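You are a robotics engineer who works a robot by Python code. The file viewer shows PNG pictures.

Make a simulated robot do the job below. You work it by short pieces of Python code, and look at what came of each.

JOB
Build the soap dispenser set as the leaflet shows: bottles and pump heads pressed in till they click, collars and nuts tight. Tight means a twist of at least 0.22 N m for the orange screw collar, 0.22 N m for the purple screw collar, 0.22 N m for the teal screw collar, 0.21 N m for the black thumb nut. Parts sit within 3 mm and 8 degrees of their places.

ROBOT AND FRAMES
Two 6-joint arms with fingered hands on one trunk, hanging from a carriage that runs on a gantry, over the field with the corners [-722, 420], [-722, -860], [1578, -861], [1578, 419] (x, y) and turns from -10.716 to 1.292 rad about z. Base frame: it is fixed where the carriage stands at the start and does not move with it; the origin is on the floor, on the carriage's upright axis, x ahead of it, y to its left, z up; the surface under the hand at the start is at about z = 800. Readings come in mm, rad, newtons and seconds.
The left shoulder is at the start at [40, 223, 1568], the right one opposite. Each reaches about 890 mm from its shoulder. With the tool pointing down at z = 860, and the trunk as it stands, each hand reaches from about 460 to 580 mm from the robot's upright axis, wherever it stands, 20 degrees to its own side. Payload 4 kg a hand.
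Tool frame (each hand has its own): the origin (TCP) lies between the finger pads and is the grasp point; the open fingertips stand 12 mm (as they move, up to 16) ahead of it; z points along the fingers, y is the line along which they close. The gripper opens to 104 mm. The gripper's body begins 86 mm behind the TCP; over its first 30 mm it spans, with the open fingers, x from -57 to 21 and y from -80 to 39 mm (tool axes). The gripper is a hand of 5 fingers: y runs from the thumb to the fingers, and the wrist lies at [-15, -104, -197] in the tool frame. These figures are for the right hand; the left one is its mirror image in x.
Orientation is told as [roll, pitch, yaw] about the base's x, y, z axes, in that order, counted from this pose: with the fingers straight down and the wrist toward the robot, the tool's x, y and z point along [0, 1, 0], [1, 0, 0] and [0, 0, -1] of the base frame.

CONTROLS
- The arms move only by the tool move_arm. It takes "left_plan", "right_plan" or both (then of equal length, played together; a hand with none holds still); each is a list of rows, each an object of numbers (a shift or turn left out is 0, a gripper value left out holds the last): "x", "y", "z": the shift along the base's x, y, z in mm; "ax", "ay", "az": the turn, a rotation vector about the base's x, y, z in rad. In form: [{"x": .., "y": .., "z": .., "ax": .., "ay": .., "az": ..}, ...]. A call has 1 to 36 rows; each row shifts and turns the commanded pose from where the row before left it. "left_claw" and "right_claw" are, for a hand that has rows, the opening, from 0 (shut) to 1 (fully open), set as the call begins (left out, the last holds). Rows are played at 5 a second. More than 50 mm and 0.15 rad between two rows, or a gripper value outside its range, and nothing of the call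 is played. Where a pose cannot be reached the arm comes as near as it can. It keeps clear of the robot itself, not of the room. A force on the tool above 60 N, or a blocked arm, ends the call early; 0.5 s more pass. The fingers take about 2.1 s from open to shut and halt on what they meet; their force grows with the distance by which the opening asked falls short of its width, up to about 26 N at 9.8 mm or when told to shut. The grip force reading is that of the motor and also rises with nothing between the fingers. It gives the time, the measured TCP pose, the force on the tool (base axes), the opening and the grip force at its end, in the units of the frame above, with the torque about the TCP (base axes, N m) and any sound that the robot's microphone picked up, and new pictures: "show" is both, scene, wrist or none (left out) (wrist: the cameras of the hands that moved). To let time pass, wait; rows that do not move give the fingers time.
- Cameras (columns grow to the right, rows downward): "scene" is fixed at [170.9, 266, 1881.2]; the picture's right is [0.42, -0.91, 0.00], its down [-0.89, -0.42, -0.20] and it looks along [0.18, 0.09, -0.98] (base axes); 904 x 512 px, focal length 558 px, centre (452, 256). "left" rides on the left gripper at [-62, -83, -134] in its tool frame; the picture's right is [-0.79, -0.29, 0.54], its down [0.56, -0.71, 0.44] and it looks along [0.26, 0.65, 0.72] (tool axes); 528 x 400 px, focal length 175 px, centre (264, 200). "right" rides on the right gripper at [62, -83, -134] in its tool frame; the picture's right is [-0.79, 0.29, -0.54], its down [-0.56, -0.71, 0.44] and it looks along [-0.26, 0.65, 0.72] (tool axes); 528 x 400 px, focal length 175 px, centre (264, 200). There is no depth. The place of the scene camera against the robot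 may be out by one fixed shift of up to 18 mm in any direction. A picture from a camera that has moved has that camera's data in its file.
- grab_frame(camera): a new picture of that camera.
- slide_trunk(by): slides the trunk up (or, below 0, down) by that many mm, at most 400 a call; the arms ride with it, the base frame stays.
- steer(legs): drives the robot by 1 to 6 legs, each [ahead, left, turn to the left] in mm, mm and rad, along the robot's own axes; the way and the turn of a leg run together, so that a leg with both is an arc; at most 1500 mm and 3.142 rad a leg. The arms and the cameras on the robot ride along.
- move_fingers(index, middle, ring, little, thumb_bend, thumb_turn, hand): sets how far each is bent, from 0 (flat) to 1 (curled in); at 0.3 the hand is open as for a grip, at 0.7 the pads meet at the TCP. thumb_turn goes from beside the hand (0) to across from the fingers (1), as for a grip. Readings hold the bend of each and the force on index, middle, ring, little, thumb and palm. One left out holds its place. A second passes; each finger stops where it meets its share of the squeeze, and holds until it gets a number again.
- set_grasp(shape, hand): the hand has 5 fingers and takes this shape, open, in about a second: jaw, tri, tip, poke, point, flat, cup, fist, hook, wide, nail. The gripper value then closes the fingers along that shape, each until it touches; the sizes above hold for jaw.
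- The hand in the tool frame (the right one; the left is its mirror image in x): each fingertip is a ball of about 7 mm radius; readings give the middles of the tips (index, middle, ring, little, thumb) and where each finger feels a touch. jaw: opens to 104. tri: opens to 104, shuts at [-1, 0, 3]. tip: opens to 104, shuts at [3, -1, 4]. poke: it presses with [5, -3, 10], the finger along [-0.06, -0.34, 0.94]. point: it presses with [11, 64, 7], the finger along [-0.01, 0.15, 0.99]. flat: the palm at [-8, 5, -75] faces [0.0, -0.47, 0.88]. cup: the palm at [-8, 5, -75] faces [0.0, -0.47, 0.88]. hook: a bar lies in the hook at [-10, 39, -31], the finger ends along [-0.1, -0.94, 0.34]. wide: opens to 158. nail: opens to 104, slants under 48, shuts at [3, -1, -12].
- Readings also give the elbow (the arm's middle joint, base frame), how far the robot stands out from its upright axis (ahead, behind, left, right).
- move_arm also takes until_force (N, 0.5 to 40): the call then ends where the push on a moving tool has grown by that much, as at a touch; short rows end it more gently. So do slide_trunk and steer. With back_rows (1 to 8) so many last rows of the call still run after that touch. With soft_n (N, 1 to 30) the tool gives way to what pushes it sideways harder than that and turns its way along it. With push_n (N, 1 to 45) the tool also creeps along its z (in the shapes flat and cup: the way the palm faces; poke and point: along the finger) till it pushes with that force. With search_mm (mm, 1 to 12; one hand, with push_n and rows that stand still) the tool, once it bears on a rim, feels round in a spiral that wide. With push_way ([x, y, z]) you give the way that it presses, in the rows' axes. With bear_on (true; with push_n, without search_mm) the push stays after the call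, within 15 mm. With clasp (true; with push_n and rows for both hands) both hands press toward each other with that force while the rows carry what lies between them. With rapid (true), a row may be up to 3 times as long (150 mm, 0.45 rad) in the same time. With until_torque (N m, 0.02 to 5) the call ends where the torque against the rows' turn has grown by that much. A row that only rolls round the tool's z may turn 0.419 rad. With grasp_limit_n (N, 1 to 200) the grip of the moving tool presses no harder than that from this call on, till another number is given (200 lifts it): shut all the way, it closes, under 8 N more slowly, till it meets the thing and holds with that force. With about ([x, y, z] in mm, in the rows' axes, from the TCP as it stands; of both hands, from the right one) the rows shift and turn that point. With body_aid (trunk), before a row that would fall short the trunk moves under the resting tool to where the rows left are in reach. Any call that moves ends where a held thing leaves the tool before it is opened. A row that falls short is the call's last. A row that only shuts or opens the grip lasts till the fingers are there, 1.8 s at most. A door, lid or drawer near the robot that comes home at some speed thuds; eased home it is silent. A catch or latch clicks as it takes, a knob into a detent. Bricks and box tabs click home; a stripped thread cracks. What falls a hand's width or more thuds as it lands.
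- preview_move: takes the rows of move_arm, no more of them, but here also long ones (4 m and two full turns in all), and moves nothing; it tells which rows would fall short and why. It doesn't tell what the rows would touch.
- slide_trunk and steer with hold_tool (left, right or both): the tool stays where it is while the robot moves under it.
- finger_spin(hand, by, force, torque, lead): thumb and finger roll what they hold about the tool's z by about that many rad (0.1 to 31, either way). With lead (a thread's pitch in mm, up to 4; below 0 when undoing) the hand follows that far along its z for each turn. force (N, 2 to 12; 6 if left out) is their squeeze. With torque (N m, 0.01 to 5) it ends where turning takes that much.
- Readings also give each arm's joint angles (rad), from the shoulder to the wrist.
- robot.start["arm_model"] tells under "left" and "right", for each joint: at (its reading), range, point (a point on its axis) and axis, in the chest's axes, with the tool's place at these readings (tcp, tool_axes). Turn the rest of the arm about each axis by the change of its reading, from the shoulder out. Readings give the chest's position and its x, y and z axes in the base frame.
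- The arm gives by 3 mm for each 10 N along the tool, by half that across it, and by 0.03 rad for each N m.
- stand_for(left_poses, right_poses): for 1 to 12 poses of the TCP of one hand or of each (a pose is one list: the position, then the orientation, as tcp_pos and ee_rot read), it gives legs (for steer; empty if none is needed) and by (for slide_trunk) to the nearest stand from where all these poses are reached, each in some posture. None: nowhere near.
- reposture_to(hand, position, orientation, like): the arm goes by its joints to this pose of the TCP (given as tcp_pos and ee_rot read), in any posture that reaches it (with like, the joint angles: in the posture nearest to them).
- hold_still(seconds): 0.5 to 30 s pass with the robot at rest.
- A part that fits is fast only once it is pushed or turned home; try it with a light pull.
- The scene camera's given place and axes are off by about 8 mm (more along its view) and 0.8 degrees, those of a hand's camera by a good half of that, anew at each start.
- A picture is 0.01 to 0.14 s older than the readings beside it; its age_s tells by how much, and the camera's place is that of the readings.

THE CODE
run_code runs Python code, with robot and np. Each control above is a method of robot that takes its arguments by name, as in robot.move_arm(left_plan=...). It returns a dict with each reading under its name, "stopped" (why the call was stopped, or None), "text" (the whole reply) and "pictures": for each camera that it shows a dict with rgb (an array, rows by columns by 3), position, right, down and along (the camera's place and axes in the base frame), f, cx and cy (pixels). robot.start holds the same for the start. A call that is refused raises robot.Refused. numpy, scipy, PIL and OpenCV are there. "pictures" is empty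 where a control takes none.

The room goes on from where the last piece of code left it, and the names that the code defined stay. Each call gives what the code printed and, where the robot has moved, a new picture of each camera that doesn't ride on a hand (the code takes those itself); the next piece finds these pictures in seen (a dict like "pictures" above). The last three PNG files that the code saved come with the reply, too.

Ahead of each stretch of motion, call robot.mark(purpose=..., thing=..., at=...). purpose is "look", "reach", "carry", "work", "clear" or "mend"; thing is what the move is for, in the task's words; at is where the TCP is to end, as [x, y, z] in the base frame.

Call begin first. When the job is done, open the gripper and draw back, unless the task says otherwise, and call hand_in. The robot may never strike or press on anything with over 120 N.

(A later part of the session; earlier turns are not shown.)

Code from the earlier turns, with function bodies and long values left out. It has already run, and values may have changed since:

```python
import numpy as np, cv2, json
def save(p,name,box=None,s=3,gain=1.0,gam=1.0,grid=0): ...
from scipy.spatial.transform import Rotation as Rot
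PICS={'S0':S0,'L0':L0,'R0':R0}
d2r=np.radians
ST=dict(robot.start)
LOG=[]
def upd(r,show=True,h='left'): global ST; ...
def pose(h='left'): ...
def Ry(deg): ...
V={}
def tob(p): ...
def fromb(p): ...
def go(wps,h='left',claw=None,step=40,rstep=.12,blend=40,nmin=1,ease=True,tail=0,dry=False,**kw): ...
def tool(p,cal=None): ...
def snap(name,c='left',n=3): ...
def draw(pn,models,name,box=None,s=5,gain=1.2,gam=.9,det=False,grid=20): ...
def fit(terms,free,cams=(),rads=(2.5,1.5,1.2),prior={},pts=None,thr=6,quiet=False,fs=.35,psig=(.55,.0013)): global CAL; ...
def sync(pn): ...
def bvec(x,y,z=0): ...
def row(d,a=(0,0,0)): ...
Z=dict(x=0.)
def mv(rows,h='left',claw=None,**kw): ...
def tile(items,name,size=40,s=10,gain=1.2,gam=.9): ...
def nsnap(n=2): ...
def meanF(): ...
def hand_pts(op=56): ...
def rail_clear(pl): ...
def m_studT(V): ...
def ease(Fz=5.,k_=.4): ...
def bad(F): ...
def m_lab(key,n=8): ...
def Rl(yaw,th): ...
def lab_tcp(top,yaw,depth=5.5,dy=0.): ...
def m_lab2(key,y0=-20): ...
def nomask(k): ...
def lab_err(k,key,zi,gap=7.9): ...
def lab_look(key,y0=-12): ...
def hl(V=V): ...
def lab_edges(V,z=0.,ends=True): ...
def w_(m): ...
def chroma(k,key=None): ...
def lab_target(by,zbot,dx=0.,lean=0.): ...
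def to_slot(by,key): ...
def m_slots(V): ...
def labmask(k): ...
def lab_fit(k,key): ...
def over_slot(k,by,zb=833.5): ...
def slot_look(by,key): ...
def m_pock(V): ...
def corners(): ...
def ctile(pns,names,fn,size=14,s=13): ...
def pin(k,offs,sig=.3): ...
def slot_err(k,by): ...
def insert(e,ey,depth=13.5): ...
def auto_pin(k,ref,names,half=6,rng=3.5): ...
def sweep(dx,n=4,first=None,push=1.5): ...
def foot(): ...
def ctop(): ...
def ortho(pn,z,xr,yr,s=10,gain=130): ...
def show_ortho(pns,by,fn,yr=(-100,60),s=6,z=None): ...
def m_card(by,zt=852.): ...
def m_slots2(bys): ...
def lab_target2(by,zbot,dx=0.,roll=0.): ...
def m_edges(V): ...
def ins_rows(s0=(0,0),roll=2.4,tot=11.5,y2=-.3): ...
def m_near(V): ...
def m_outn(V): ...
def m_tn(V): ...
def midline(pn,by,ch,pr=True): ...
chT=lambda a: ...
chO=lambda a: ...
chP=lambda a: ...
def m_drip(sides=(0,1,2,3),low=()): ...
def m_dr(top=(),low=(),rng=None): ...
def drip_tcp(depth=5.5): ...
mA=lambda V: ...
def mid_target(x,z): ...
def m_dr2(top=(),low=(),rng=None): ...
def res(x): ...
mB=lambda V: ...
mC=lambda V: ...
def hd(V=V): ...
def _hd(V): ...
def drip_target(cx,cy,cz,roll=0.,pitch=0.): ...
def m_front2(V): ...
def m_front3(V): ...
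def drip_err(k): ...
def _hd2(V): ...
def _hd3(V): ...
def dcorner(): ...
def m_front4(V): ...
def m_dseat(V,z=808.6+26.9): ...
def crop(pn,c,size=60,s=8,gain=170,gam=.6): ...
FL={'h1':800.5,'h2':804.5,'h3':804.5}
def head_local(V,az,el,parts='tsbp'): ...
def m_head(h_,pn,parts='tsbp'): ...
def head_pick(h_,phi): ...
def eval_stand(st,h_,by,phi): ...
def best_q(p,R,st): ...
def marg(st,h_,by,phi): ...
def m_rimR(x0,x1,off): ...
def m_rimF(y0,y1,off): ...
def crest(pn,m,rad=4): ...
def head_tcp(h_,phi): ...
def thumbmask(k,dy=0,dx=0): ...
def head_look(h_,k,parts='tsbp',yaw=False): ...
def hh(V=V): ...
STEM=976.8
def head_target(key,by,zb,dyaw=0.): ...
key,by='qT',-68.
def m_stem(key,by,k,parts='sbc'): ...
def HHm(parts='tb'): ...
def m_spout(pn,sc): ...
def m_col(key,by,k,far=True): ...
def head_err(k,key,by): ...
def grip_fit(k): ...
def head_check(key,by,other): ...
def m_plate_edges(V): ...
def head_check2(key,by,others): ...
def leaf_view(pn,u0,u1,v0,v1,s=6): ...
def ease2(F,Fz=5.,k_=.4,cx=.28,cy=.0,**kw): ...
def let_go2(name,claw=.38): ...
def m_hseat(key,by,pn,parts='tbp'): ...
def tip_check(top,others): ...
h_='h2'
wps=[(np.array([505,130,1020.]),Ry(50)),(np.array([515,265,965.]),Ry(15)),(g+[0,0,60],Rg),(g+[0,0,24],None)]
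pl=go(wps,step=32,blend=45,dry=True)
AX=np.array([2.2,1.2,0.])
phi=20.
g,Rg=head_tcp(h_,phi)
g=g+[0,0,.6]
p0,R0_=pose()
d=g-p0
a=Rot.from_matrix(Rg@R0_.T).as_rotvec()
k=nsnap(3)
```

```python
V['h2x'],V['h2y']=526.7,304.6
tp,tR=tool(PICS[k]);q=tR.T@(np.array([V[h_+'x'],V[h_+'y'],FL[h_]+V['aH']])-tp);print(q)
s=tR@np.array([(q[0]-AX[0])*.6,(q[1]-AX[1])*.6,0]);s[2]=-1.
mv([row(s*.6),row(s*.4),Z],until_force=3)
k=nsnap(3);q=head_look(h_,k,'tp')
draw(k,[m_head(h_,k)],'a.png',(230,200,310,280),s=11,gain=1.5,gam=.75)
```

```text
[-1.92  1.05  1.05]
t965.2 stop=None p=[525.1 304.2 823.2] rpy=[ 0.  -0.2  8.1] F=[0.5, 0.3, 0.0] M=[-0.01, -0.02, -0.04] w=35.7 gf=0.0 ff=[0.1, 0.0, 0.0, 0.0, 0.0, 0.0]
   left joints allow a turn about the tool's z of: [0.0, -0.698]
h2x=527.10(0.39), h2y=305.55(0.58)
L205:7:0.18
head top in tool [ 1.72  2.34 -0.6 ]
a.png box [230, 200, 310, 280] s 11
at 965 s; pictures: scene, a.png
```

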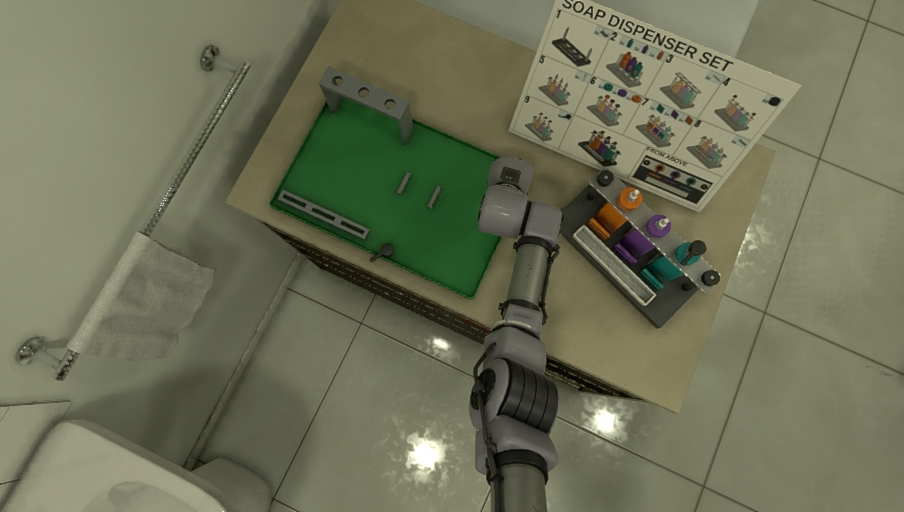

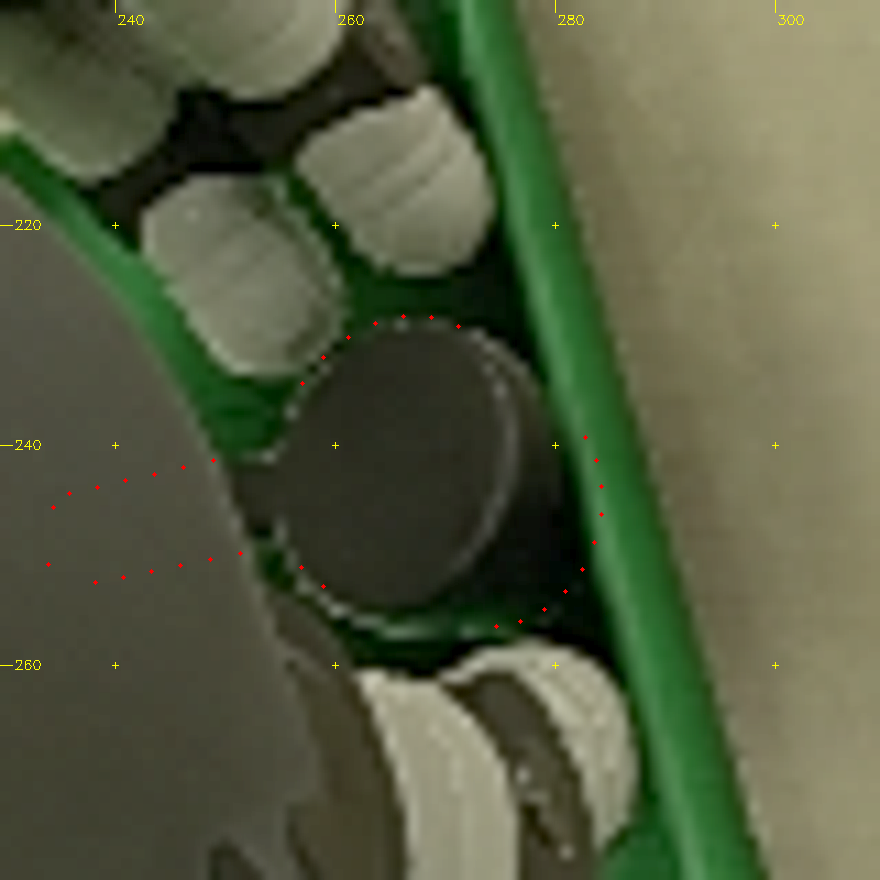

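```python
R=pose()[1];s=R@np.array([-.2,.4,0]);s[2]=0
mv([row(s),Z,Z,Z,Z],claw=0,grasp_limit_n=24)
k=nsnap(3);tp,tR=tool(PICS[k]);q=tR.T@(np.array([V[h_+'x'],V[h_+'y'],FL[h_]+V['aH']])-tp);print(q)
V.update(hx=2.3,hy=1.4,hz=(q[2]-.6)/2,hw=phi,hrx=0.,hry=0.)
key,by='P',0.
pt,Rt=head_target('s'+key,by,STEM+28)
p0,R0_=pose()
wps=[(p0+[0,0,30],None),(p0+[-6,-5,110],None),(np.array([510,235,1015.]),Ry(35)),(pt+[-10,55,8],Ry(75)),(pt,Rt)]
pl=go(wps,step=30,blend=35,dry=True);print([tob(p).round().tolist() for p,R in pl])
save(PICS[k],'a.png',(230,200,310,280),s=9,gain=1.8,gam=.7)
```

```text
t967.4 stop=None p=[526.8 304.3 823.5] rpy=[ 0.  -0.2  8.1] F=[0.1, 0.6, -0.1] M=[0.07, 0.02, -0.01] w=17.0 gf=24.5 ff=[10.6, 10.7, 0.0, 0.0, 20.9, 0.0]
   left_mean force: [0.48, 0.12, 0.01]
   left_touch: [[-4.8, 10.4, 4.6], [8.2, 9.7, 3.7], -, -, [1.2, -12.9, 2.9]]
   right_mean force: [-0.16, 0.1, 0.02]
   left joints allow a turn about the tool's z of: [0.0, -0.698]
[ 0.8   1.06 -0.16]
left n=17 err=0.0 margin=0.31 maxjump=0.21 q=[ 1.01 -0.05  0.51 -0.65 -1.69  1.83] elbow=[ 214.  -12. 1233.] elbow max y=227 min z=1119
[[-105.0, 234.0, 838.0], [-106.0, 233.0, 867.0], [-107.0, 231.0, 895.0], [-107.0, 226.0, 923.0], [-106.0, 214.0, 950.0], [-103.0, 199.0, 970.0], [-99.0, 183.0, 990.0], [-94.0, 167.0, 1007.0], [-86.0, 149.0, 1016.0], [-75.0, 130.0, 1020.0], [-64.0, 111.0, 1023.0], [-53.0, 91.0, 1025.0], [-42.0, 72.0, 1028.0], [-30.0, 52.0, 1030.0], [-17.0, 31.0, 1028.0], [-2.0, 8.0, 1025.0], [3.0, -0.0, 1024.0]]
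at 967 s; pictures: scene, a.png
```

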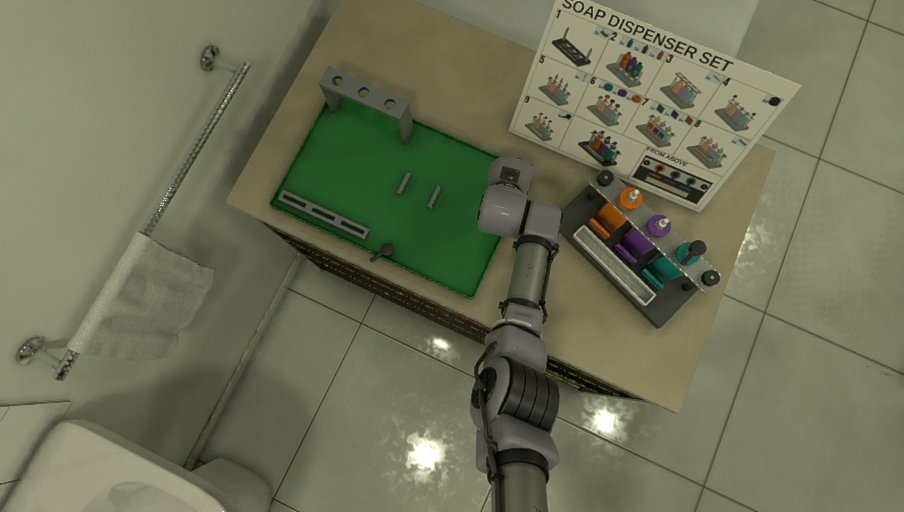

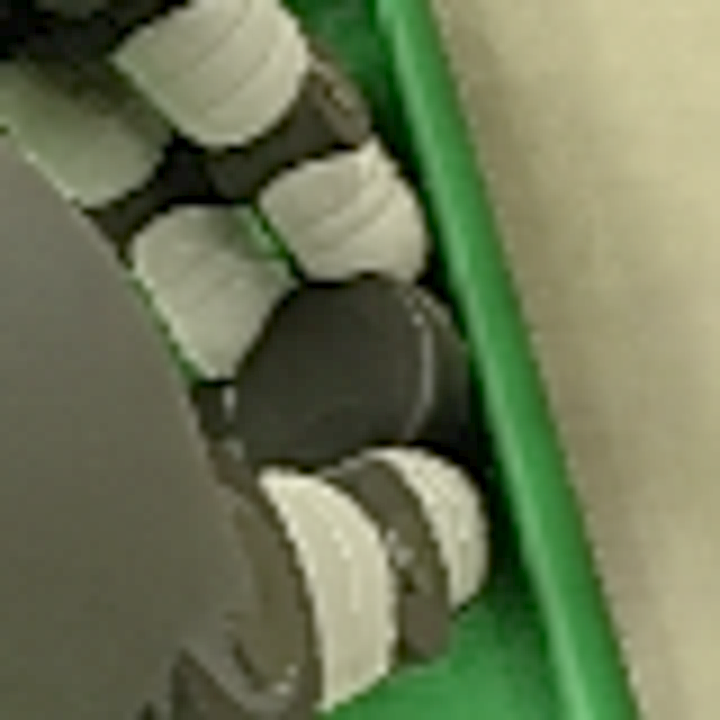

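```python
V.update(hx=1.9,hy=0.);pt,Rt=head_target('s'+key,by,STEM+28);wps[-1]=(pt,Rt)
robot.mark(purpose='carry',thing='pump head',at=head_target('s'+key,by,STEM-9)[0].tolist())
go(wps,step=30,blend=35,tail=1)
k=nsnap(3);nomask(k);snap('S207','scene',4)
fit([(k,HHm('b'))],['hx','hy'],rads=(1.8,1.3,1.2),thr=6,prior=dict(hx=.8,hy=.8))
fit([(k,m_col('qP',by,k)),(k,m_col('qO',68,k))],[],(k,),rads=(1.8,1.3,1.2),thr=5,psig=(1.,.0013))
fit([(k,m_stem('sP',by,k,'slb'))],['sPx','sPy'],rads=(1.2,1.),thr=4,prior=dict(sPx=.35,sPy=.35))
e=head_err(k,'sP',by)
tile([(k,[m_col('qP',by,k),m_stem('sP',by,k,'slb'),HHm('b')],fromb([0,by,985])),('S207',[m_spout(k,0),m_hseat('HT',-68,'S207','tp')],fromb([-15,-20,1000]))],'a.png',size=76,s=11,gain=1.3,gam=.85)
```

```text
t971.2 stop=None p=[ 540.6   47.3 1025.3] rpy=[ 0.  -0.1 88.4] F=[0.2, 0.1, -0.2] M=[0.01, 0.01, -0.03] w=17.0 gf=23.8 ff=[10.8, 11.1, 0.0, 0.0, 20.5, 0.1]
   left_touch: [[-5.7, 11.3, 3.6], [8.2, 10.7, 4.4], -, -, [1.0, -13.0, 2.9]]
   left joints allow a turn about the tool's z of: [3.142, -0.175]
hx=1.75(0.23), hy=-0.10(0.41)
L207:10:0.19
L207 [ 1.04 -1.41 -0.89] [-0.02 -0.01 -0.01] sd [0.24 0.33 0.65]
L207:21:0.18 L207:23:0.17
sPx=0.05(0.23), sPy=0.27(0.17)
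L207:22:0.14
underside from stem top [ 1.86 -2.83 28.39] spout -0.0 tilt [-0.02 -0.04]
at 971 s; pictures: scene, t.png, a.png
```

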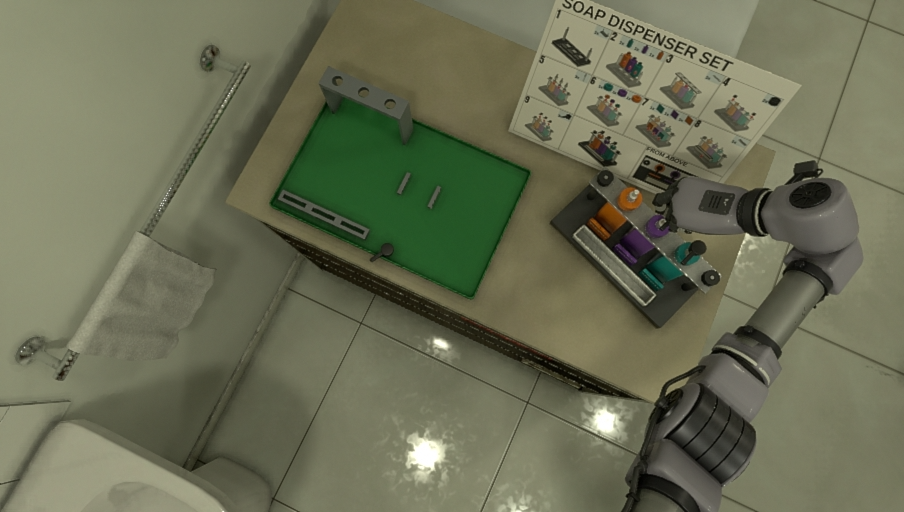

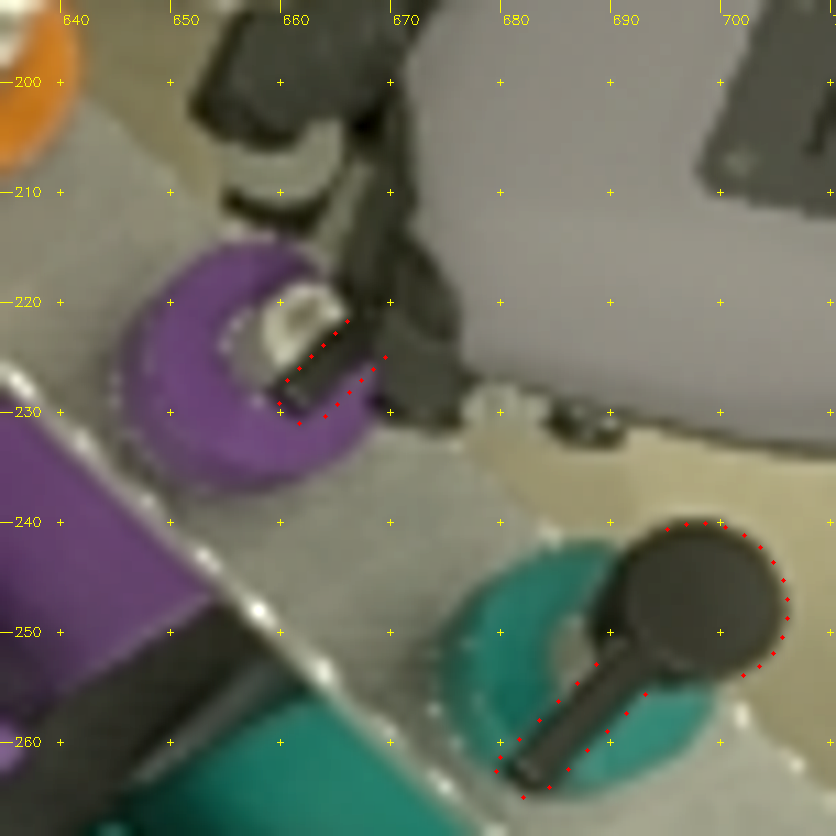

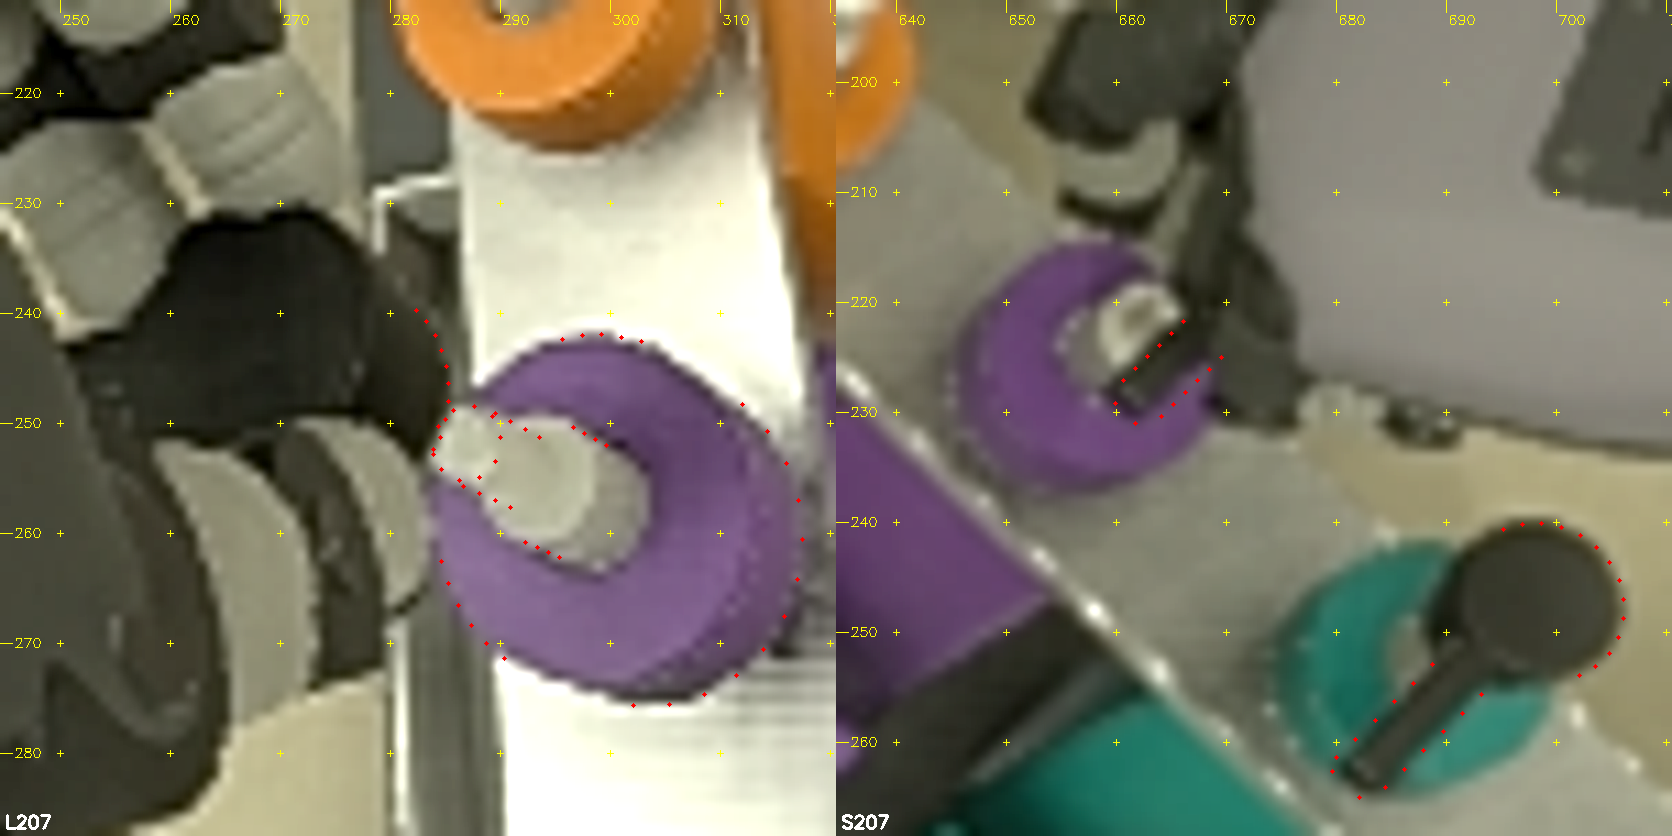

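```python
fit([('S207',m_spout(k,0))],['hw'],rads=(1.2,1.),thr=5,prior=dict(hw=3))
AIM=np.array([.5,-.4])
def down_to5(e,dyaw):
    s=bvec(-(e[0]-AIM[0])*.72,-(e[1]-AIM[1])*.72);dz=e[2]-5.5;tp,R=pose()
    mv([row([s[0],s[1],-4],(0,0,d2r(dyaw))),row([0,0,-(dz-4)*.4]),row([0,0,-(dz-4)*.35]),row([0,0,-(dz-4)*.25]),Z],until_force=2.5,about=(R@hh()[0]).tolist())
dyaw=(V['hw']-phi)*.7;print(dyaw)
down_to5(e,dyaw)
k,e=head_check('P',by,[('O',68)])
```

```text
hw=22.44(0.48)
S207:13:0.08
1.7108105888426894
t972.5 stop=None p=[ 539.3   49.2 1000.2] rpy=[ 0.1 -0.1 90.3] F=[-0.2, -0.1, 0.5] M=[0.0, -0.01, 0.07] w=17.0 gf=23.8 ff=[10.8, 10.8, 0.0, 0.1, 20.3, 0.0]
   left_touch: [[-5.2, 10.6, 3.8], [7.9, 9.6, 4.6], -, -, [1.8, -12.3, 2.6]]
   left joints allow a turn about the tool's z of: [3.142, 0.0]
hx=1.31(0.21), hy=0.35(0.37)
L208:10:0.13
L208 [ 1.53 -0.16 -0.37] [-0.   -0.01 -0.01] sd [0.28 0.33 0.7 ]
L208:14:0.19 L208:18:0.16
underside from stem top [0.27 1.67 4.65] spout -0.7 tilt [-0.02 -0.04]
at 973 s; pictures: scene
```

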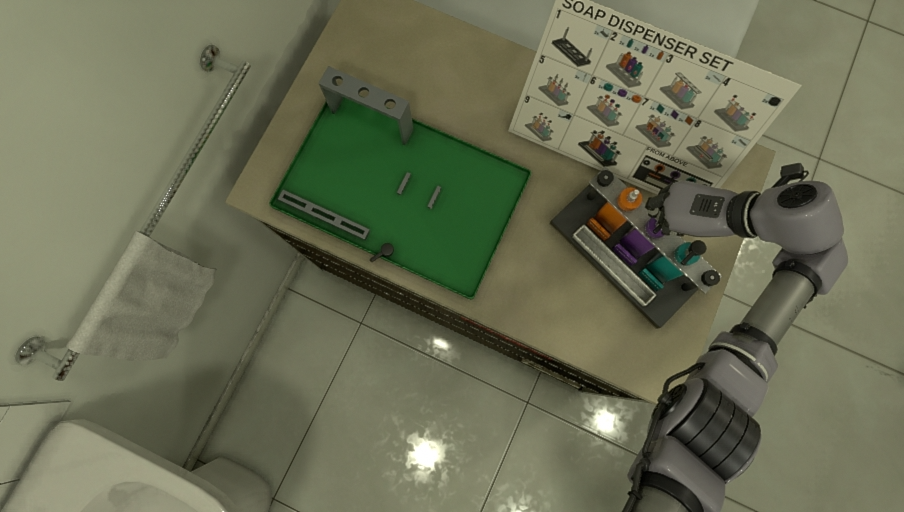

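```python
s=bvec(-(e[0]-AIM[0])*.6,-(e[1]-AIM[1])*.55)
mv([row([s[0],s[1],-.8]),row([0,0,-1.4]),Z])
k,e=head_check('P',by,[('O',68)])
```

```text
t973.5 stop=None p=[540.9  48.  997.9] rpy=[ 0.  -0.1 90.3] F=[-0.4, -0.1, 0.6] M=[-0.01, 0.0, -0.01] w=16.8 gf=23.8 ff=[11.0, 10.6, 0.0, 0.1, 20.2, 0.0]
   left_touch: [[-4.7, 11.2, 4.0], [8.2, 10.5, 4.1], -, -, [1.0, -12.3, 3.3]]
   left joints allow a turn about the tool's z of: [3.142, 0.0]
hx=1.23(0.20), hy=0.40(0.35)
L209:10:0.07
L209 [ 1.16 -0.12  0.03] [ 0.   -0.01 -0.01] sd [0.29 0.36 0.71]
L209:15:0.31 L209:16:0.13
underside from stem top [1.15 0.21 2.69] spout -0.7 tilt [-0.13 -0.  ]
at 974 s; pictures: scene
```

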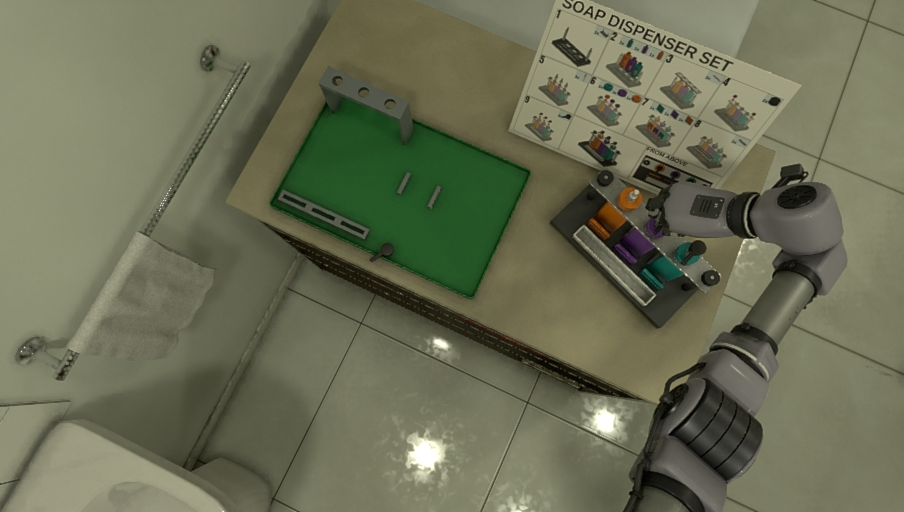

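```python
s=bvec(-.2,-.25)
mv([row([s[0],s[1],-1.2])]+[row([0,0,-1.3])]*4+[row([0,0,-2])]*3+[Z],until_force=3)
k,e,sh=head_check2('P',by,[('O',68)])
```

```text
t975.3 stop=stopped in row 6 (left hand): the force on the tool changed by as much as was asked; the commanded pose now lies on the row's line, as far along as the tool got p=[539.   47.4 993.6] rpy=[ 0.1 -0.1 90.3] F=[0.0, -0.3, -0.9] M=[-0.01, -0.01, 0.02] w=16.7 gf=24.4 ff=[10.6, 10.8, 0.1, 0.0, 19.9, 0.1]
   left_touch: [[-5.3, 10.7, 3.7], [7.9, 9.5, 4.5], -, -, [1.2, -12.2, 3.0]]
   left joints allow a turn about the tool's z of: [3.142, 0.0]
   stopped in row 6 (left hand): the force on the tool changed by as much as was asked; the commanded pose now lies on the row's line, as far along as the tool got
hx=1.47(0.22), hy=0.23(0.36)
L210:10:0.12
wx=0.16(0.31), wy=0.01(0.20)
L210:16:0.15
underside from stem top [ 0.89 -0.61 -2.16] spout -0.7 tilt [-0.    0.06]
stem shift [-0.1  -0.09] head from stem [ 0.99 -0.52]
at 975 s; pictures: scene
```

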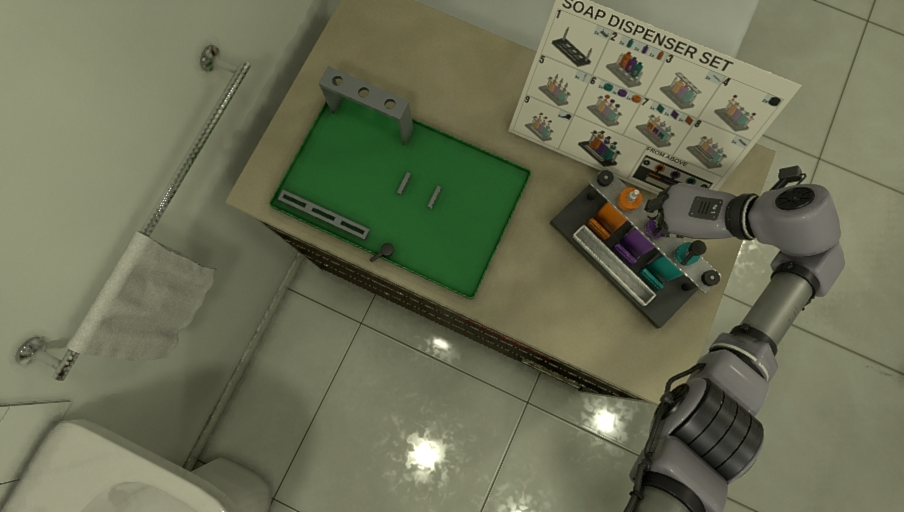

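```python
robot.mark(purpose='work',thing='pump head',at=(pose()[0]-[0,0,7]).tolist())
mv([Z]*7,push_n=13,push_way=[0,0,-1])
upd(robot.hold_still(seconds=.5));F=meanF()
k,e,sh=head_check2('P',by,[('O',68)])
```

```text
t977.0 stop=None p=[540.3  48.4 985.8] rpy=[ 0.  -0.2 90.3] F=[-4.5, -1.0, 12.4] M=[-0.04, 0.08, -0.01] w=16.9 gf=24.5 ff=[10.2, 15.2, 0.1, 0.0, 24.6, 0.0]
   left_mean force: [-2.77, 0.21, 8.3]
   left_touch: [[-5.0, 9.9, 3.1], [8.1, 11.2, 3.3], -, -, [1.5, -13.0, 3.3]]
   right_mean force: [0.12, 0.04, -0.05]
   left joints allow a turn about the tool's z of: [2.967, 0.0]
   heard: snap
t977.5 stop=None p=[540.3  48.4 985.8] rpy=[ 0.  -0.2 90.3] F=[-5.1, 0.0, 11.7] M=[0.0, 0.08, -0.04] w=16.9 gf=24.0 ff=[10.6, 14.8, 0.1, 0.1, 24.3, 0.1]
   left_mean force: [-4.9, -0.38, 12.32]
   left_touch: [[-4.9, 9.7, 3.7], [8.3, 10.8, 4.4], -, -, [0.4, -13.5, 2.6]]
   right_mean force: [-0.27, -0.17, -0.32]
hx=1.59(0.45), hy=0.26(0.69)
L211:1:0.07
wx=0.40(0.30), wy=0.42(0.21)
L211:17:0.17
underside from stem top [  1.55   0.62 -10.31] spout -0.6 tilt [-0.02 -0.1 ]
stem shift [0.21 0.43] head from stem [1.34 0.19]
at 978 s; pictures: scene
```

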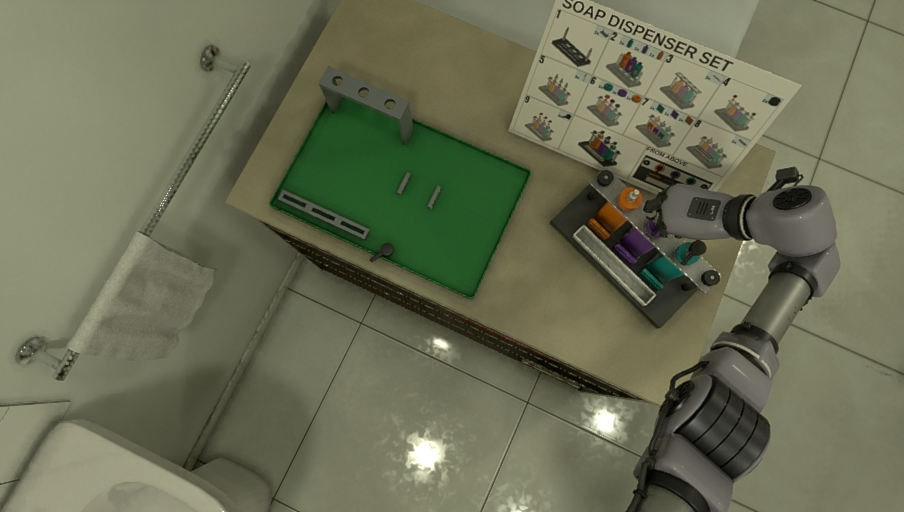

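```python
mv([row([-.45,-.05,1.7]),row([-.2,0,1.7]),Z,Z,Z,Z],grasp_limit_n=14)
upd(robot.hold_still(seconds=.5),show=True);F=meanF()
```

```text
t978.9 stop=None p=[539.9  48.5 986.7] rpy=[-0.1 -0.3 90.1] F=[-2.2, -0.6, 5.8] M=[-0.01, 0.03, -0.04] w=17.9 gf=14.6 ff=[7.6, 7.9, 0.0, 0.0, 13.4, 0.0]
   left_mean force: [-1.67, 0.54, 5.04]
   left_touch: [[-5.4, 10.9, 4.4], [7.4, 10.4, 4.0], -, -, [-0.2, -13.3, 3.3]]
   right_mean force: [0.17, -0.19, -0.13]
   left joints allow a turn about the tool's z of: [2.967, 0.0]
t979.4 stop=None p=[539.8  48.4 986.6] rpy=[-0.1 -0.2 90.1] F=[-1.2, 0.3, 5.3] M=[-0.04, 0.04, -0.04] w=18.5 gf=13.7 ff=[7.0, 8.4, 0.0, 0.0, 13.3, 0.0]
   left_mean force: [-1.26, 0.79, 4.91]
   left_touch: [[-4.6, 11.0, 3.3], [7.9, 9.5, 4.3], -, -, [0.9, -12.6, 3.1]]
   right_mean force: [-0.23, 0.49, 0.0]
at 979 s; pictures: scene
```

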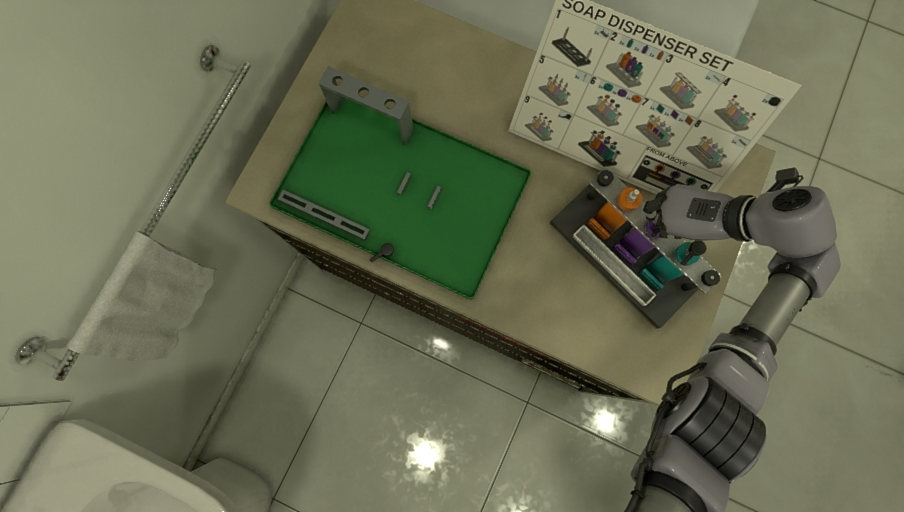

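```python
mv([row([0,.15,.6]),row([0,.1,.5]),Z,Z,Z,Z],grasp_limit_n=7)
upd(robot.hold_still(seconds=.5),show=True);F=meanF()
```

```text
t980.8 stop=None p=[539.6  48.7 986.7] rpy=[-0.2 -0.2 90.1] F=[-0.1, 0.2, 3.5] M=[0.0, 0.03, 0.0] w=20.5 gf=7.1 ff=[3.4, 3.9, 0.0, 0.1, 6.3, 0.1]
   left_mean force: [0.11, -0.1, 3.03]
   left_touch: [[-3.9, 10.7, 3.2], [8.5, 9.6, 4.1], -, -, [-0.4, -13.4, 2.5]]
   right_mean force: [0.12, -0.24, -0.37]
   left joints allow a turn about the tool's z of: [2.967, 0.0]
t981.3 stop=None p=[539.6  48.7 986.8] rpy=[-0.2 -0.2 90.1] F=[0.8, 0.0, 3.3] M=[0.01, 0.01, 0.0] w=19.8 gf=7.2 ff=[3.7, 3.7, 0.0, 0.0, 6.4, 0.0]
   left_mean force: [0.06, -0.51, 3.64]
   left_touch: [[-3.9, 10.6, 4.1], [8.4, 10.2, 4.1], -, -, [0.2, -13.1, 3.3]]
   right_mean force: [0.18, -0.05, -0.47]
at 981 s; pictures: scene
```

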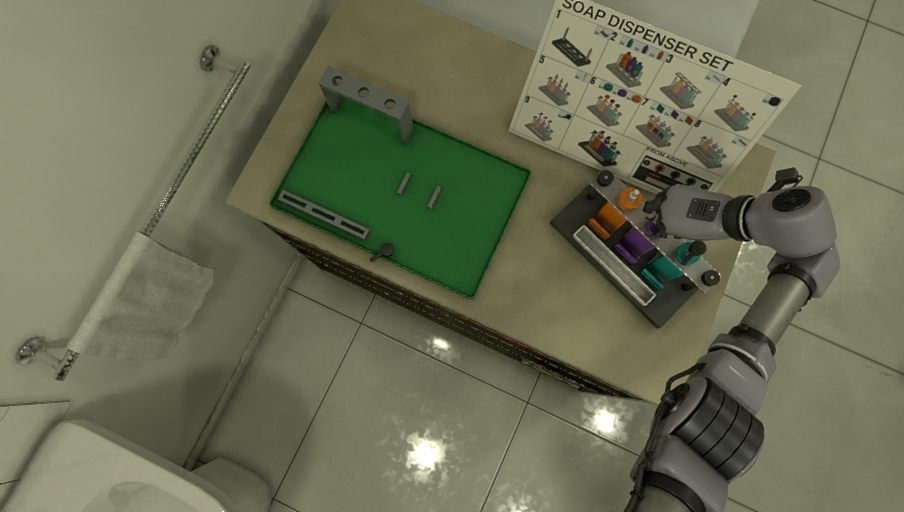

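```python
mv([row([.2,-.05,.4]),row([.15,0,.3]),Z,Z,Z,Z],grasp_limit_n=5);F=meanF();print(F)
if np.hypot(*F[:2])<.8:
    p0,_=pose();robot.mark(purpose='clear',thing='pump head',at=[p0[0],p0[1],p0[2]+34])
    mv([Z],claw=.38)
    mv([row([0,0,4]),row([0,0,9]),row([0,0,12]),row([0,0,9])])
```

```text
t982.6 stop=None p=[539.8  48.6 986.8] rpy=[-0.1 -0.1 90.2] F=[-1.2, 0.2, 4.5] M=[0.01, 0.04, 0.01] w=20.5 gf=5.0 ff=[3.0, 3.3, 0.0, 0.0, 4.5, 0.0]
   left_mean force: [-1.0, 0.39, 3.35]
   left_touch: [[-4.3, 10.6, 4.2], [7.8, 9.8, 5.0], -, -, [-1.0, -12.6, 3.0]]
   right_mean force: [0.15, -0.09, 0.12]
   left joints allow a turn about the tool's z of: [2.967, 0.0]
[-1.    0.39  3.35]
at 983 s; pictures: scene
```

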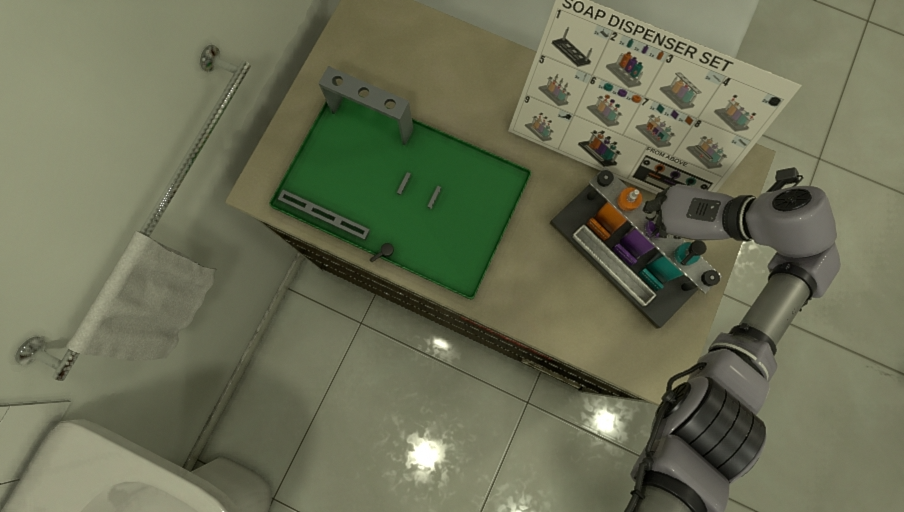

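```python
p0,_=pose();robot.mark(purpose='clear',thing='pump head',at=[p0[0],p0[1],p0[2]+34])
mv([Z],claw=.38)
mv([row([0,0,4]),row([0,0,9]),row([0,0,12]),row([0,0,9])])
k=nsnap(3);nomask(k);snap('S212','scene',3)
fit([(k,m_col('qO',68,k,True)),(k,m_col('qP',0,k,True))],[],(k,),rads=(1.8,1.3,1.2),thr=5,psig=(1.,.0013))
V.update(HPz=968.,HPw=0.,HPx=V['sPx'],HPy=V['sPy'])
thumbmask(k,4,0)
fit([(k,m_hseat('HP',by,k)),('S212',m_hseat('HP',by,'S212','p'))],['HPx','HPy','HPz','HPw'],rads=(1.5,1.2),thr=5,prior=dict(HPx=(V['sPx'],.5),HPy=(V['sPy'],.5),HPz=3,HPw=4))
draw(k,[m_hseat('HP',by,k),m_col('qP',by,k)],'a.png',(240,215,325,290),s=10,gain=1.3,gam=.8)
```

```text
t984.0 stop=None p=[537.9  46.8 983.8] rpy=[-0.1 -0.1 90.2] F=[-0.1, -0.1, 0.1] M=[-0.02, 0.02, -0.01] w=39.2 gf=0.0 ff=[0.0, 0.0, 0.1, 0.0, 0.0, 0.0]
   left_mean force: [0.25, 0.42, 1.37]
   right_mean force: [0.03, 0.17, 0.13]
   left joints allow a turn about the tool's z of: [2.967, 0.0]
t985.2 stop=None p=[ 537.7   48.1 1020.1] rpy=[-0.1 -0.1 90.1] F=[-0.1, 0.3, -0.1] M=[-0.05, 0.02, 0.0] w=38.8 gf=0.1 ff=[0.0, 0.1, 0.0, 0.1, 0.1, 0.0]
   left joints allow a turn about the tool's z of: [3.142, 0.0]
L212 [ 1.93 -0.65 -0.15] [-0.01 -0.01 -0.01] sd [0.25 0.33 0.63]
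L212:22:0.14 L212:17:0.16
HPx=0.30(0.28), HPy=0.03(0.22), HPz=967.72(0.57), HPw=0.80(0.47)
L212:31:0.14 S212:10:0.19
a.png box [240, 215, 325, 290] s 10
at 985 s; pictures: scene, a.png
```

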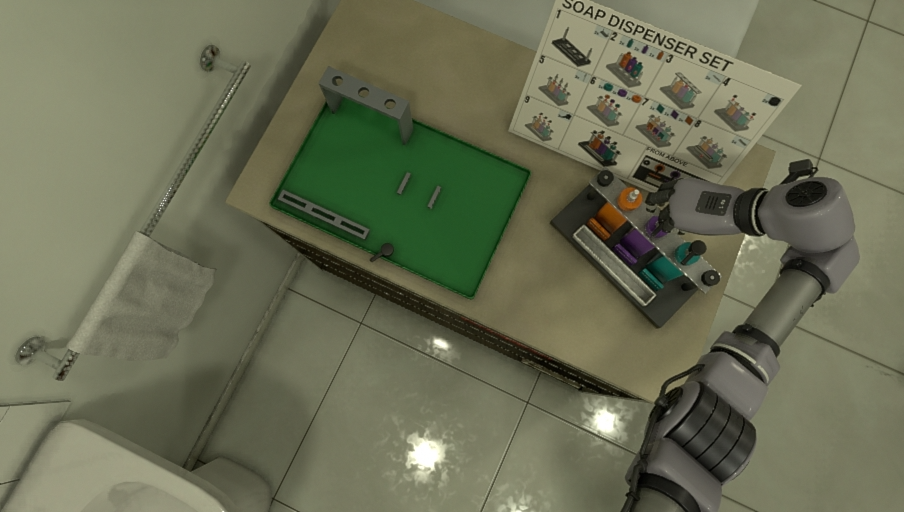

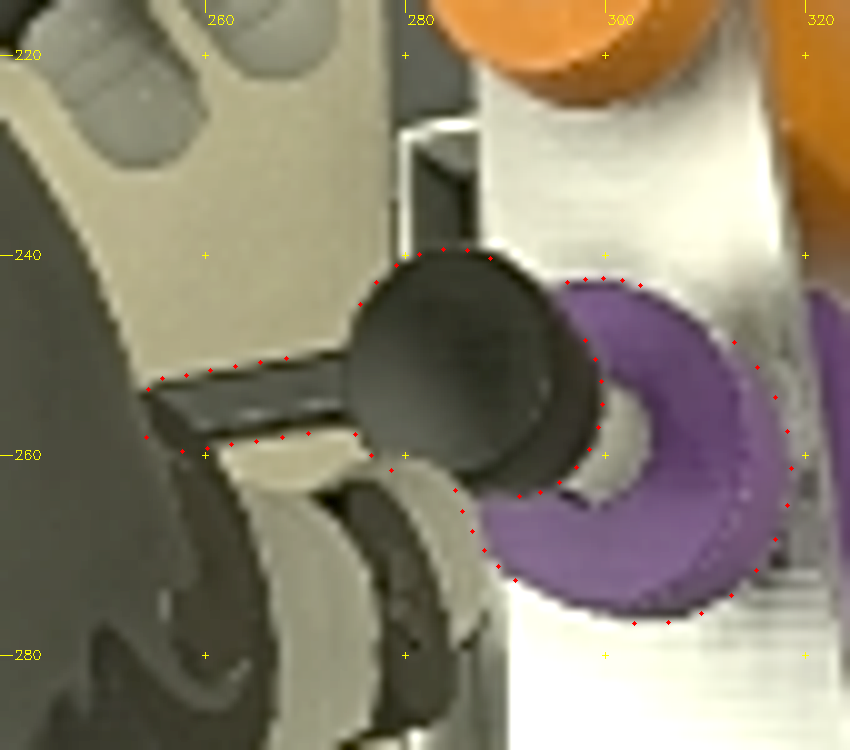

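```python
h_='h3';phi=11.;AX=np.array([2.,.7,0.])
g,Rg=head_tcp(h_,phi);g=g+[0,0,.3]
robot.mark(purpose='reach',thing='pump head',at=g.tolist())
wps=[(np.array([470,160,1018.]),Ry(84)),(g+[25,-40,95],Rg),(g+[0,0,55],None),(g+[0,0,22],None)]
pl=go(wps,step=36,blend=45,dry=True);print([tob(p).round().tolist() for p,R in pl[:7]])
go(wps,step=36,blend=45,claw=.35,tail=1)
k=nsnap(3);q=head_look(h_,k,'tbp')
draw(k,[m_head(h_,k)],'a.png',(220,190,330,300),s=8,gain=1.5,gam=.75)
```

```text
left n=17 err=0.0 margin=0.17 maxjump=0.22 q=[-0.14  0.76  1.22  0.13 -1.07  1.56] elbow=[ -21.  316. 1141.] elbow max y=339 min z=1098
[[-15.0, 10.0, 1020.0], [-42.0, 31.0, 1019.0], [-69.0, 52.0, 1019.0], [-96.0, 73.0, 1016.0], [-121.0, 96.0, 1010.0], [-145.0, 118.0, 1000.0], [-168.0, 141.0, 989.0]]
t989.0 stop=None p=[320.7 482.1 843.2] rpy=[ 0.2  0.  72.3] F=[-0.9, 0.9, 0.0] M=[-0.01, -0.05, 0.01] w=36.5 gf=0.0 ff=[0.2, 0.0, 0.1, 0.0, 0.0, 0.0]
   left joints allow a turn about the tool's z of: [1.047, -1.047]
h3x=316.92(0.25), h3y=484.28(0.20)
L213:16:0.08
head top in tool [ 3.36  1.36 20.85]
a.png box [220, 190, 330, 300] s 8
at 989 s; pictures: scene, a.png
```

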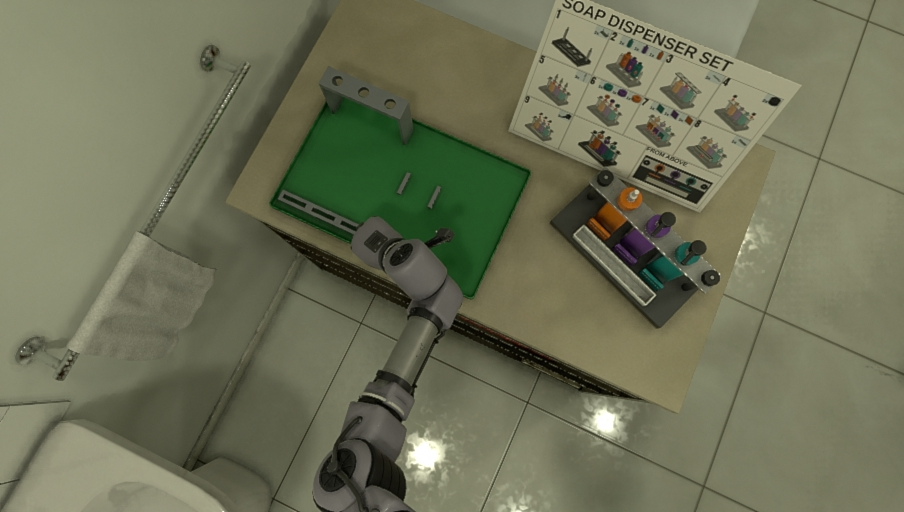

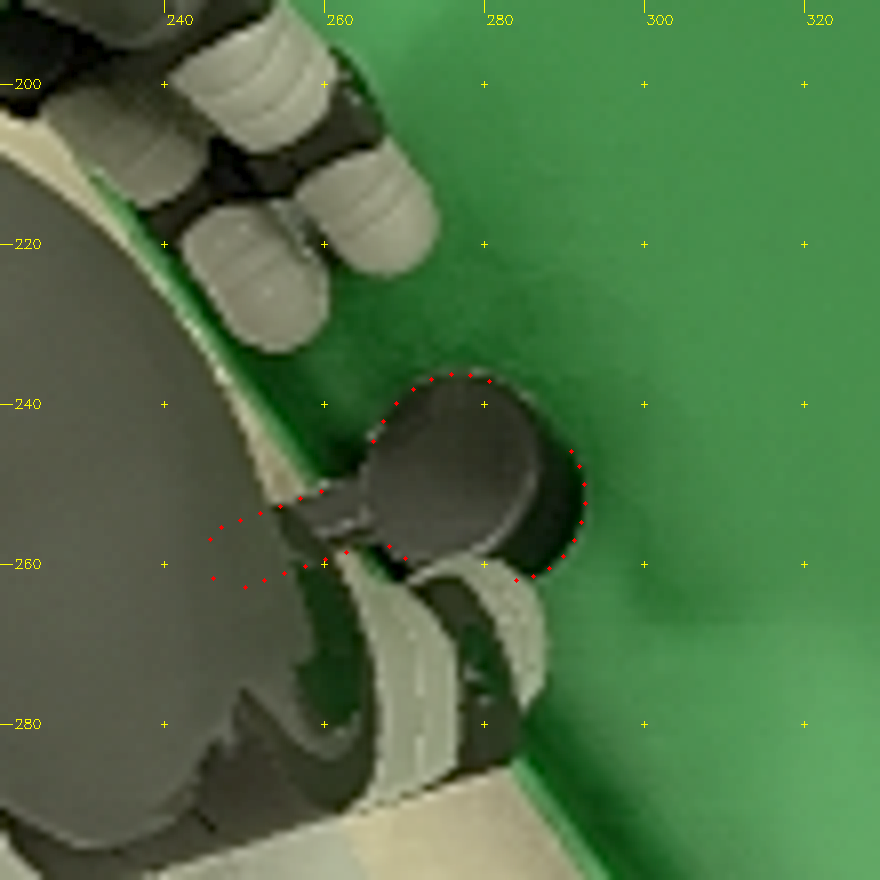

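```python
tp,tR=tool(PICS[k]);s=tR@np.array([(q[0]-AX[0])*.5,(q[1]-AX[1])*.5,0]);dz=q[2]+.3
mv([row([s[0],s[1],-4]),row([0,0,-6]),row([0,0,-6]),row([0,0,-(dz-16)]),Z],until_force=3)
k=nsnap(3);q=head_look(h_,k,'tbp')
draw(k,[m_head(h_,k)],'a.png',(230,200,310,280),s=11,gain=1.5,gam=.75)
```

```text
t990.3 stop=None p=[321.2 479.5 822.7] rpy=[ 0.2  0.  72.3] F=[0.6, -0.9, -0.1] M=[0.0, 0.03, 0.0] w=36.5 gf=0.0 ff=[0.1, 0.1, 0.0, 0.1, 0.1, 0.0]
   left joints allow a turn about the tool's z of: [0.873, -0.873]
h3x=317.60(0.27), h3y=484.06(0.24)
L214:14:0.19
head top in tool [3.93 2.48 0.09]
a.png box [230, 200, 310, 280] s 11
at 990 s; pictures: scene, a.png
```

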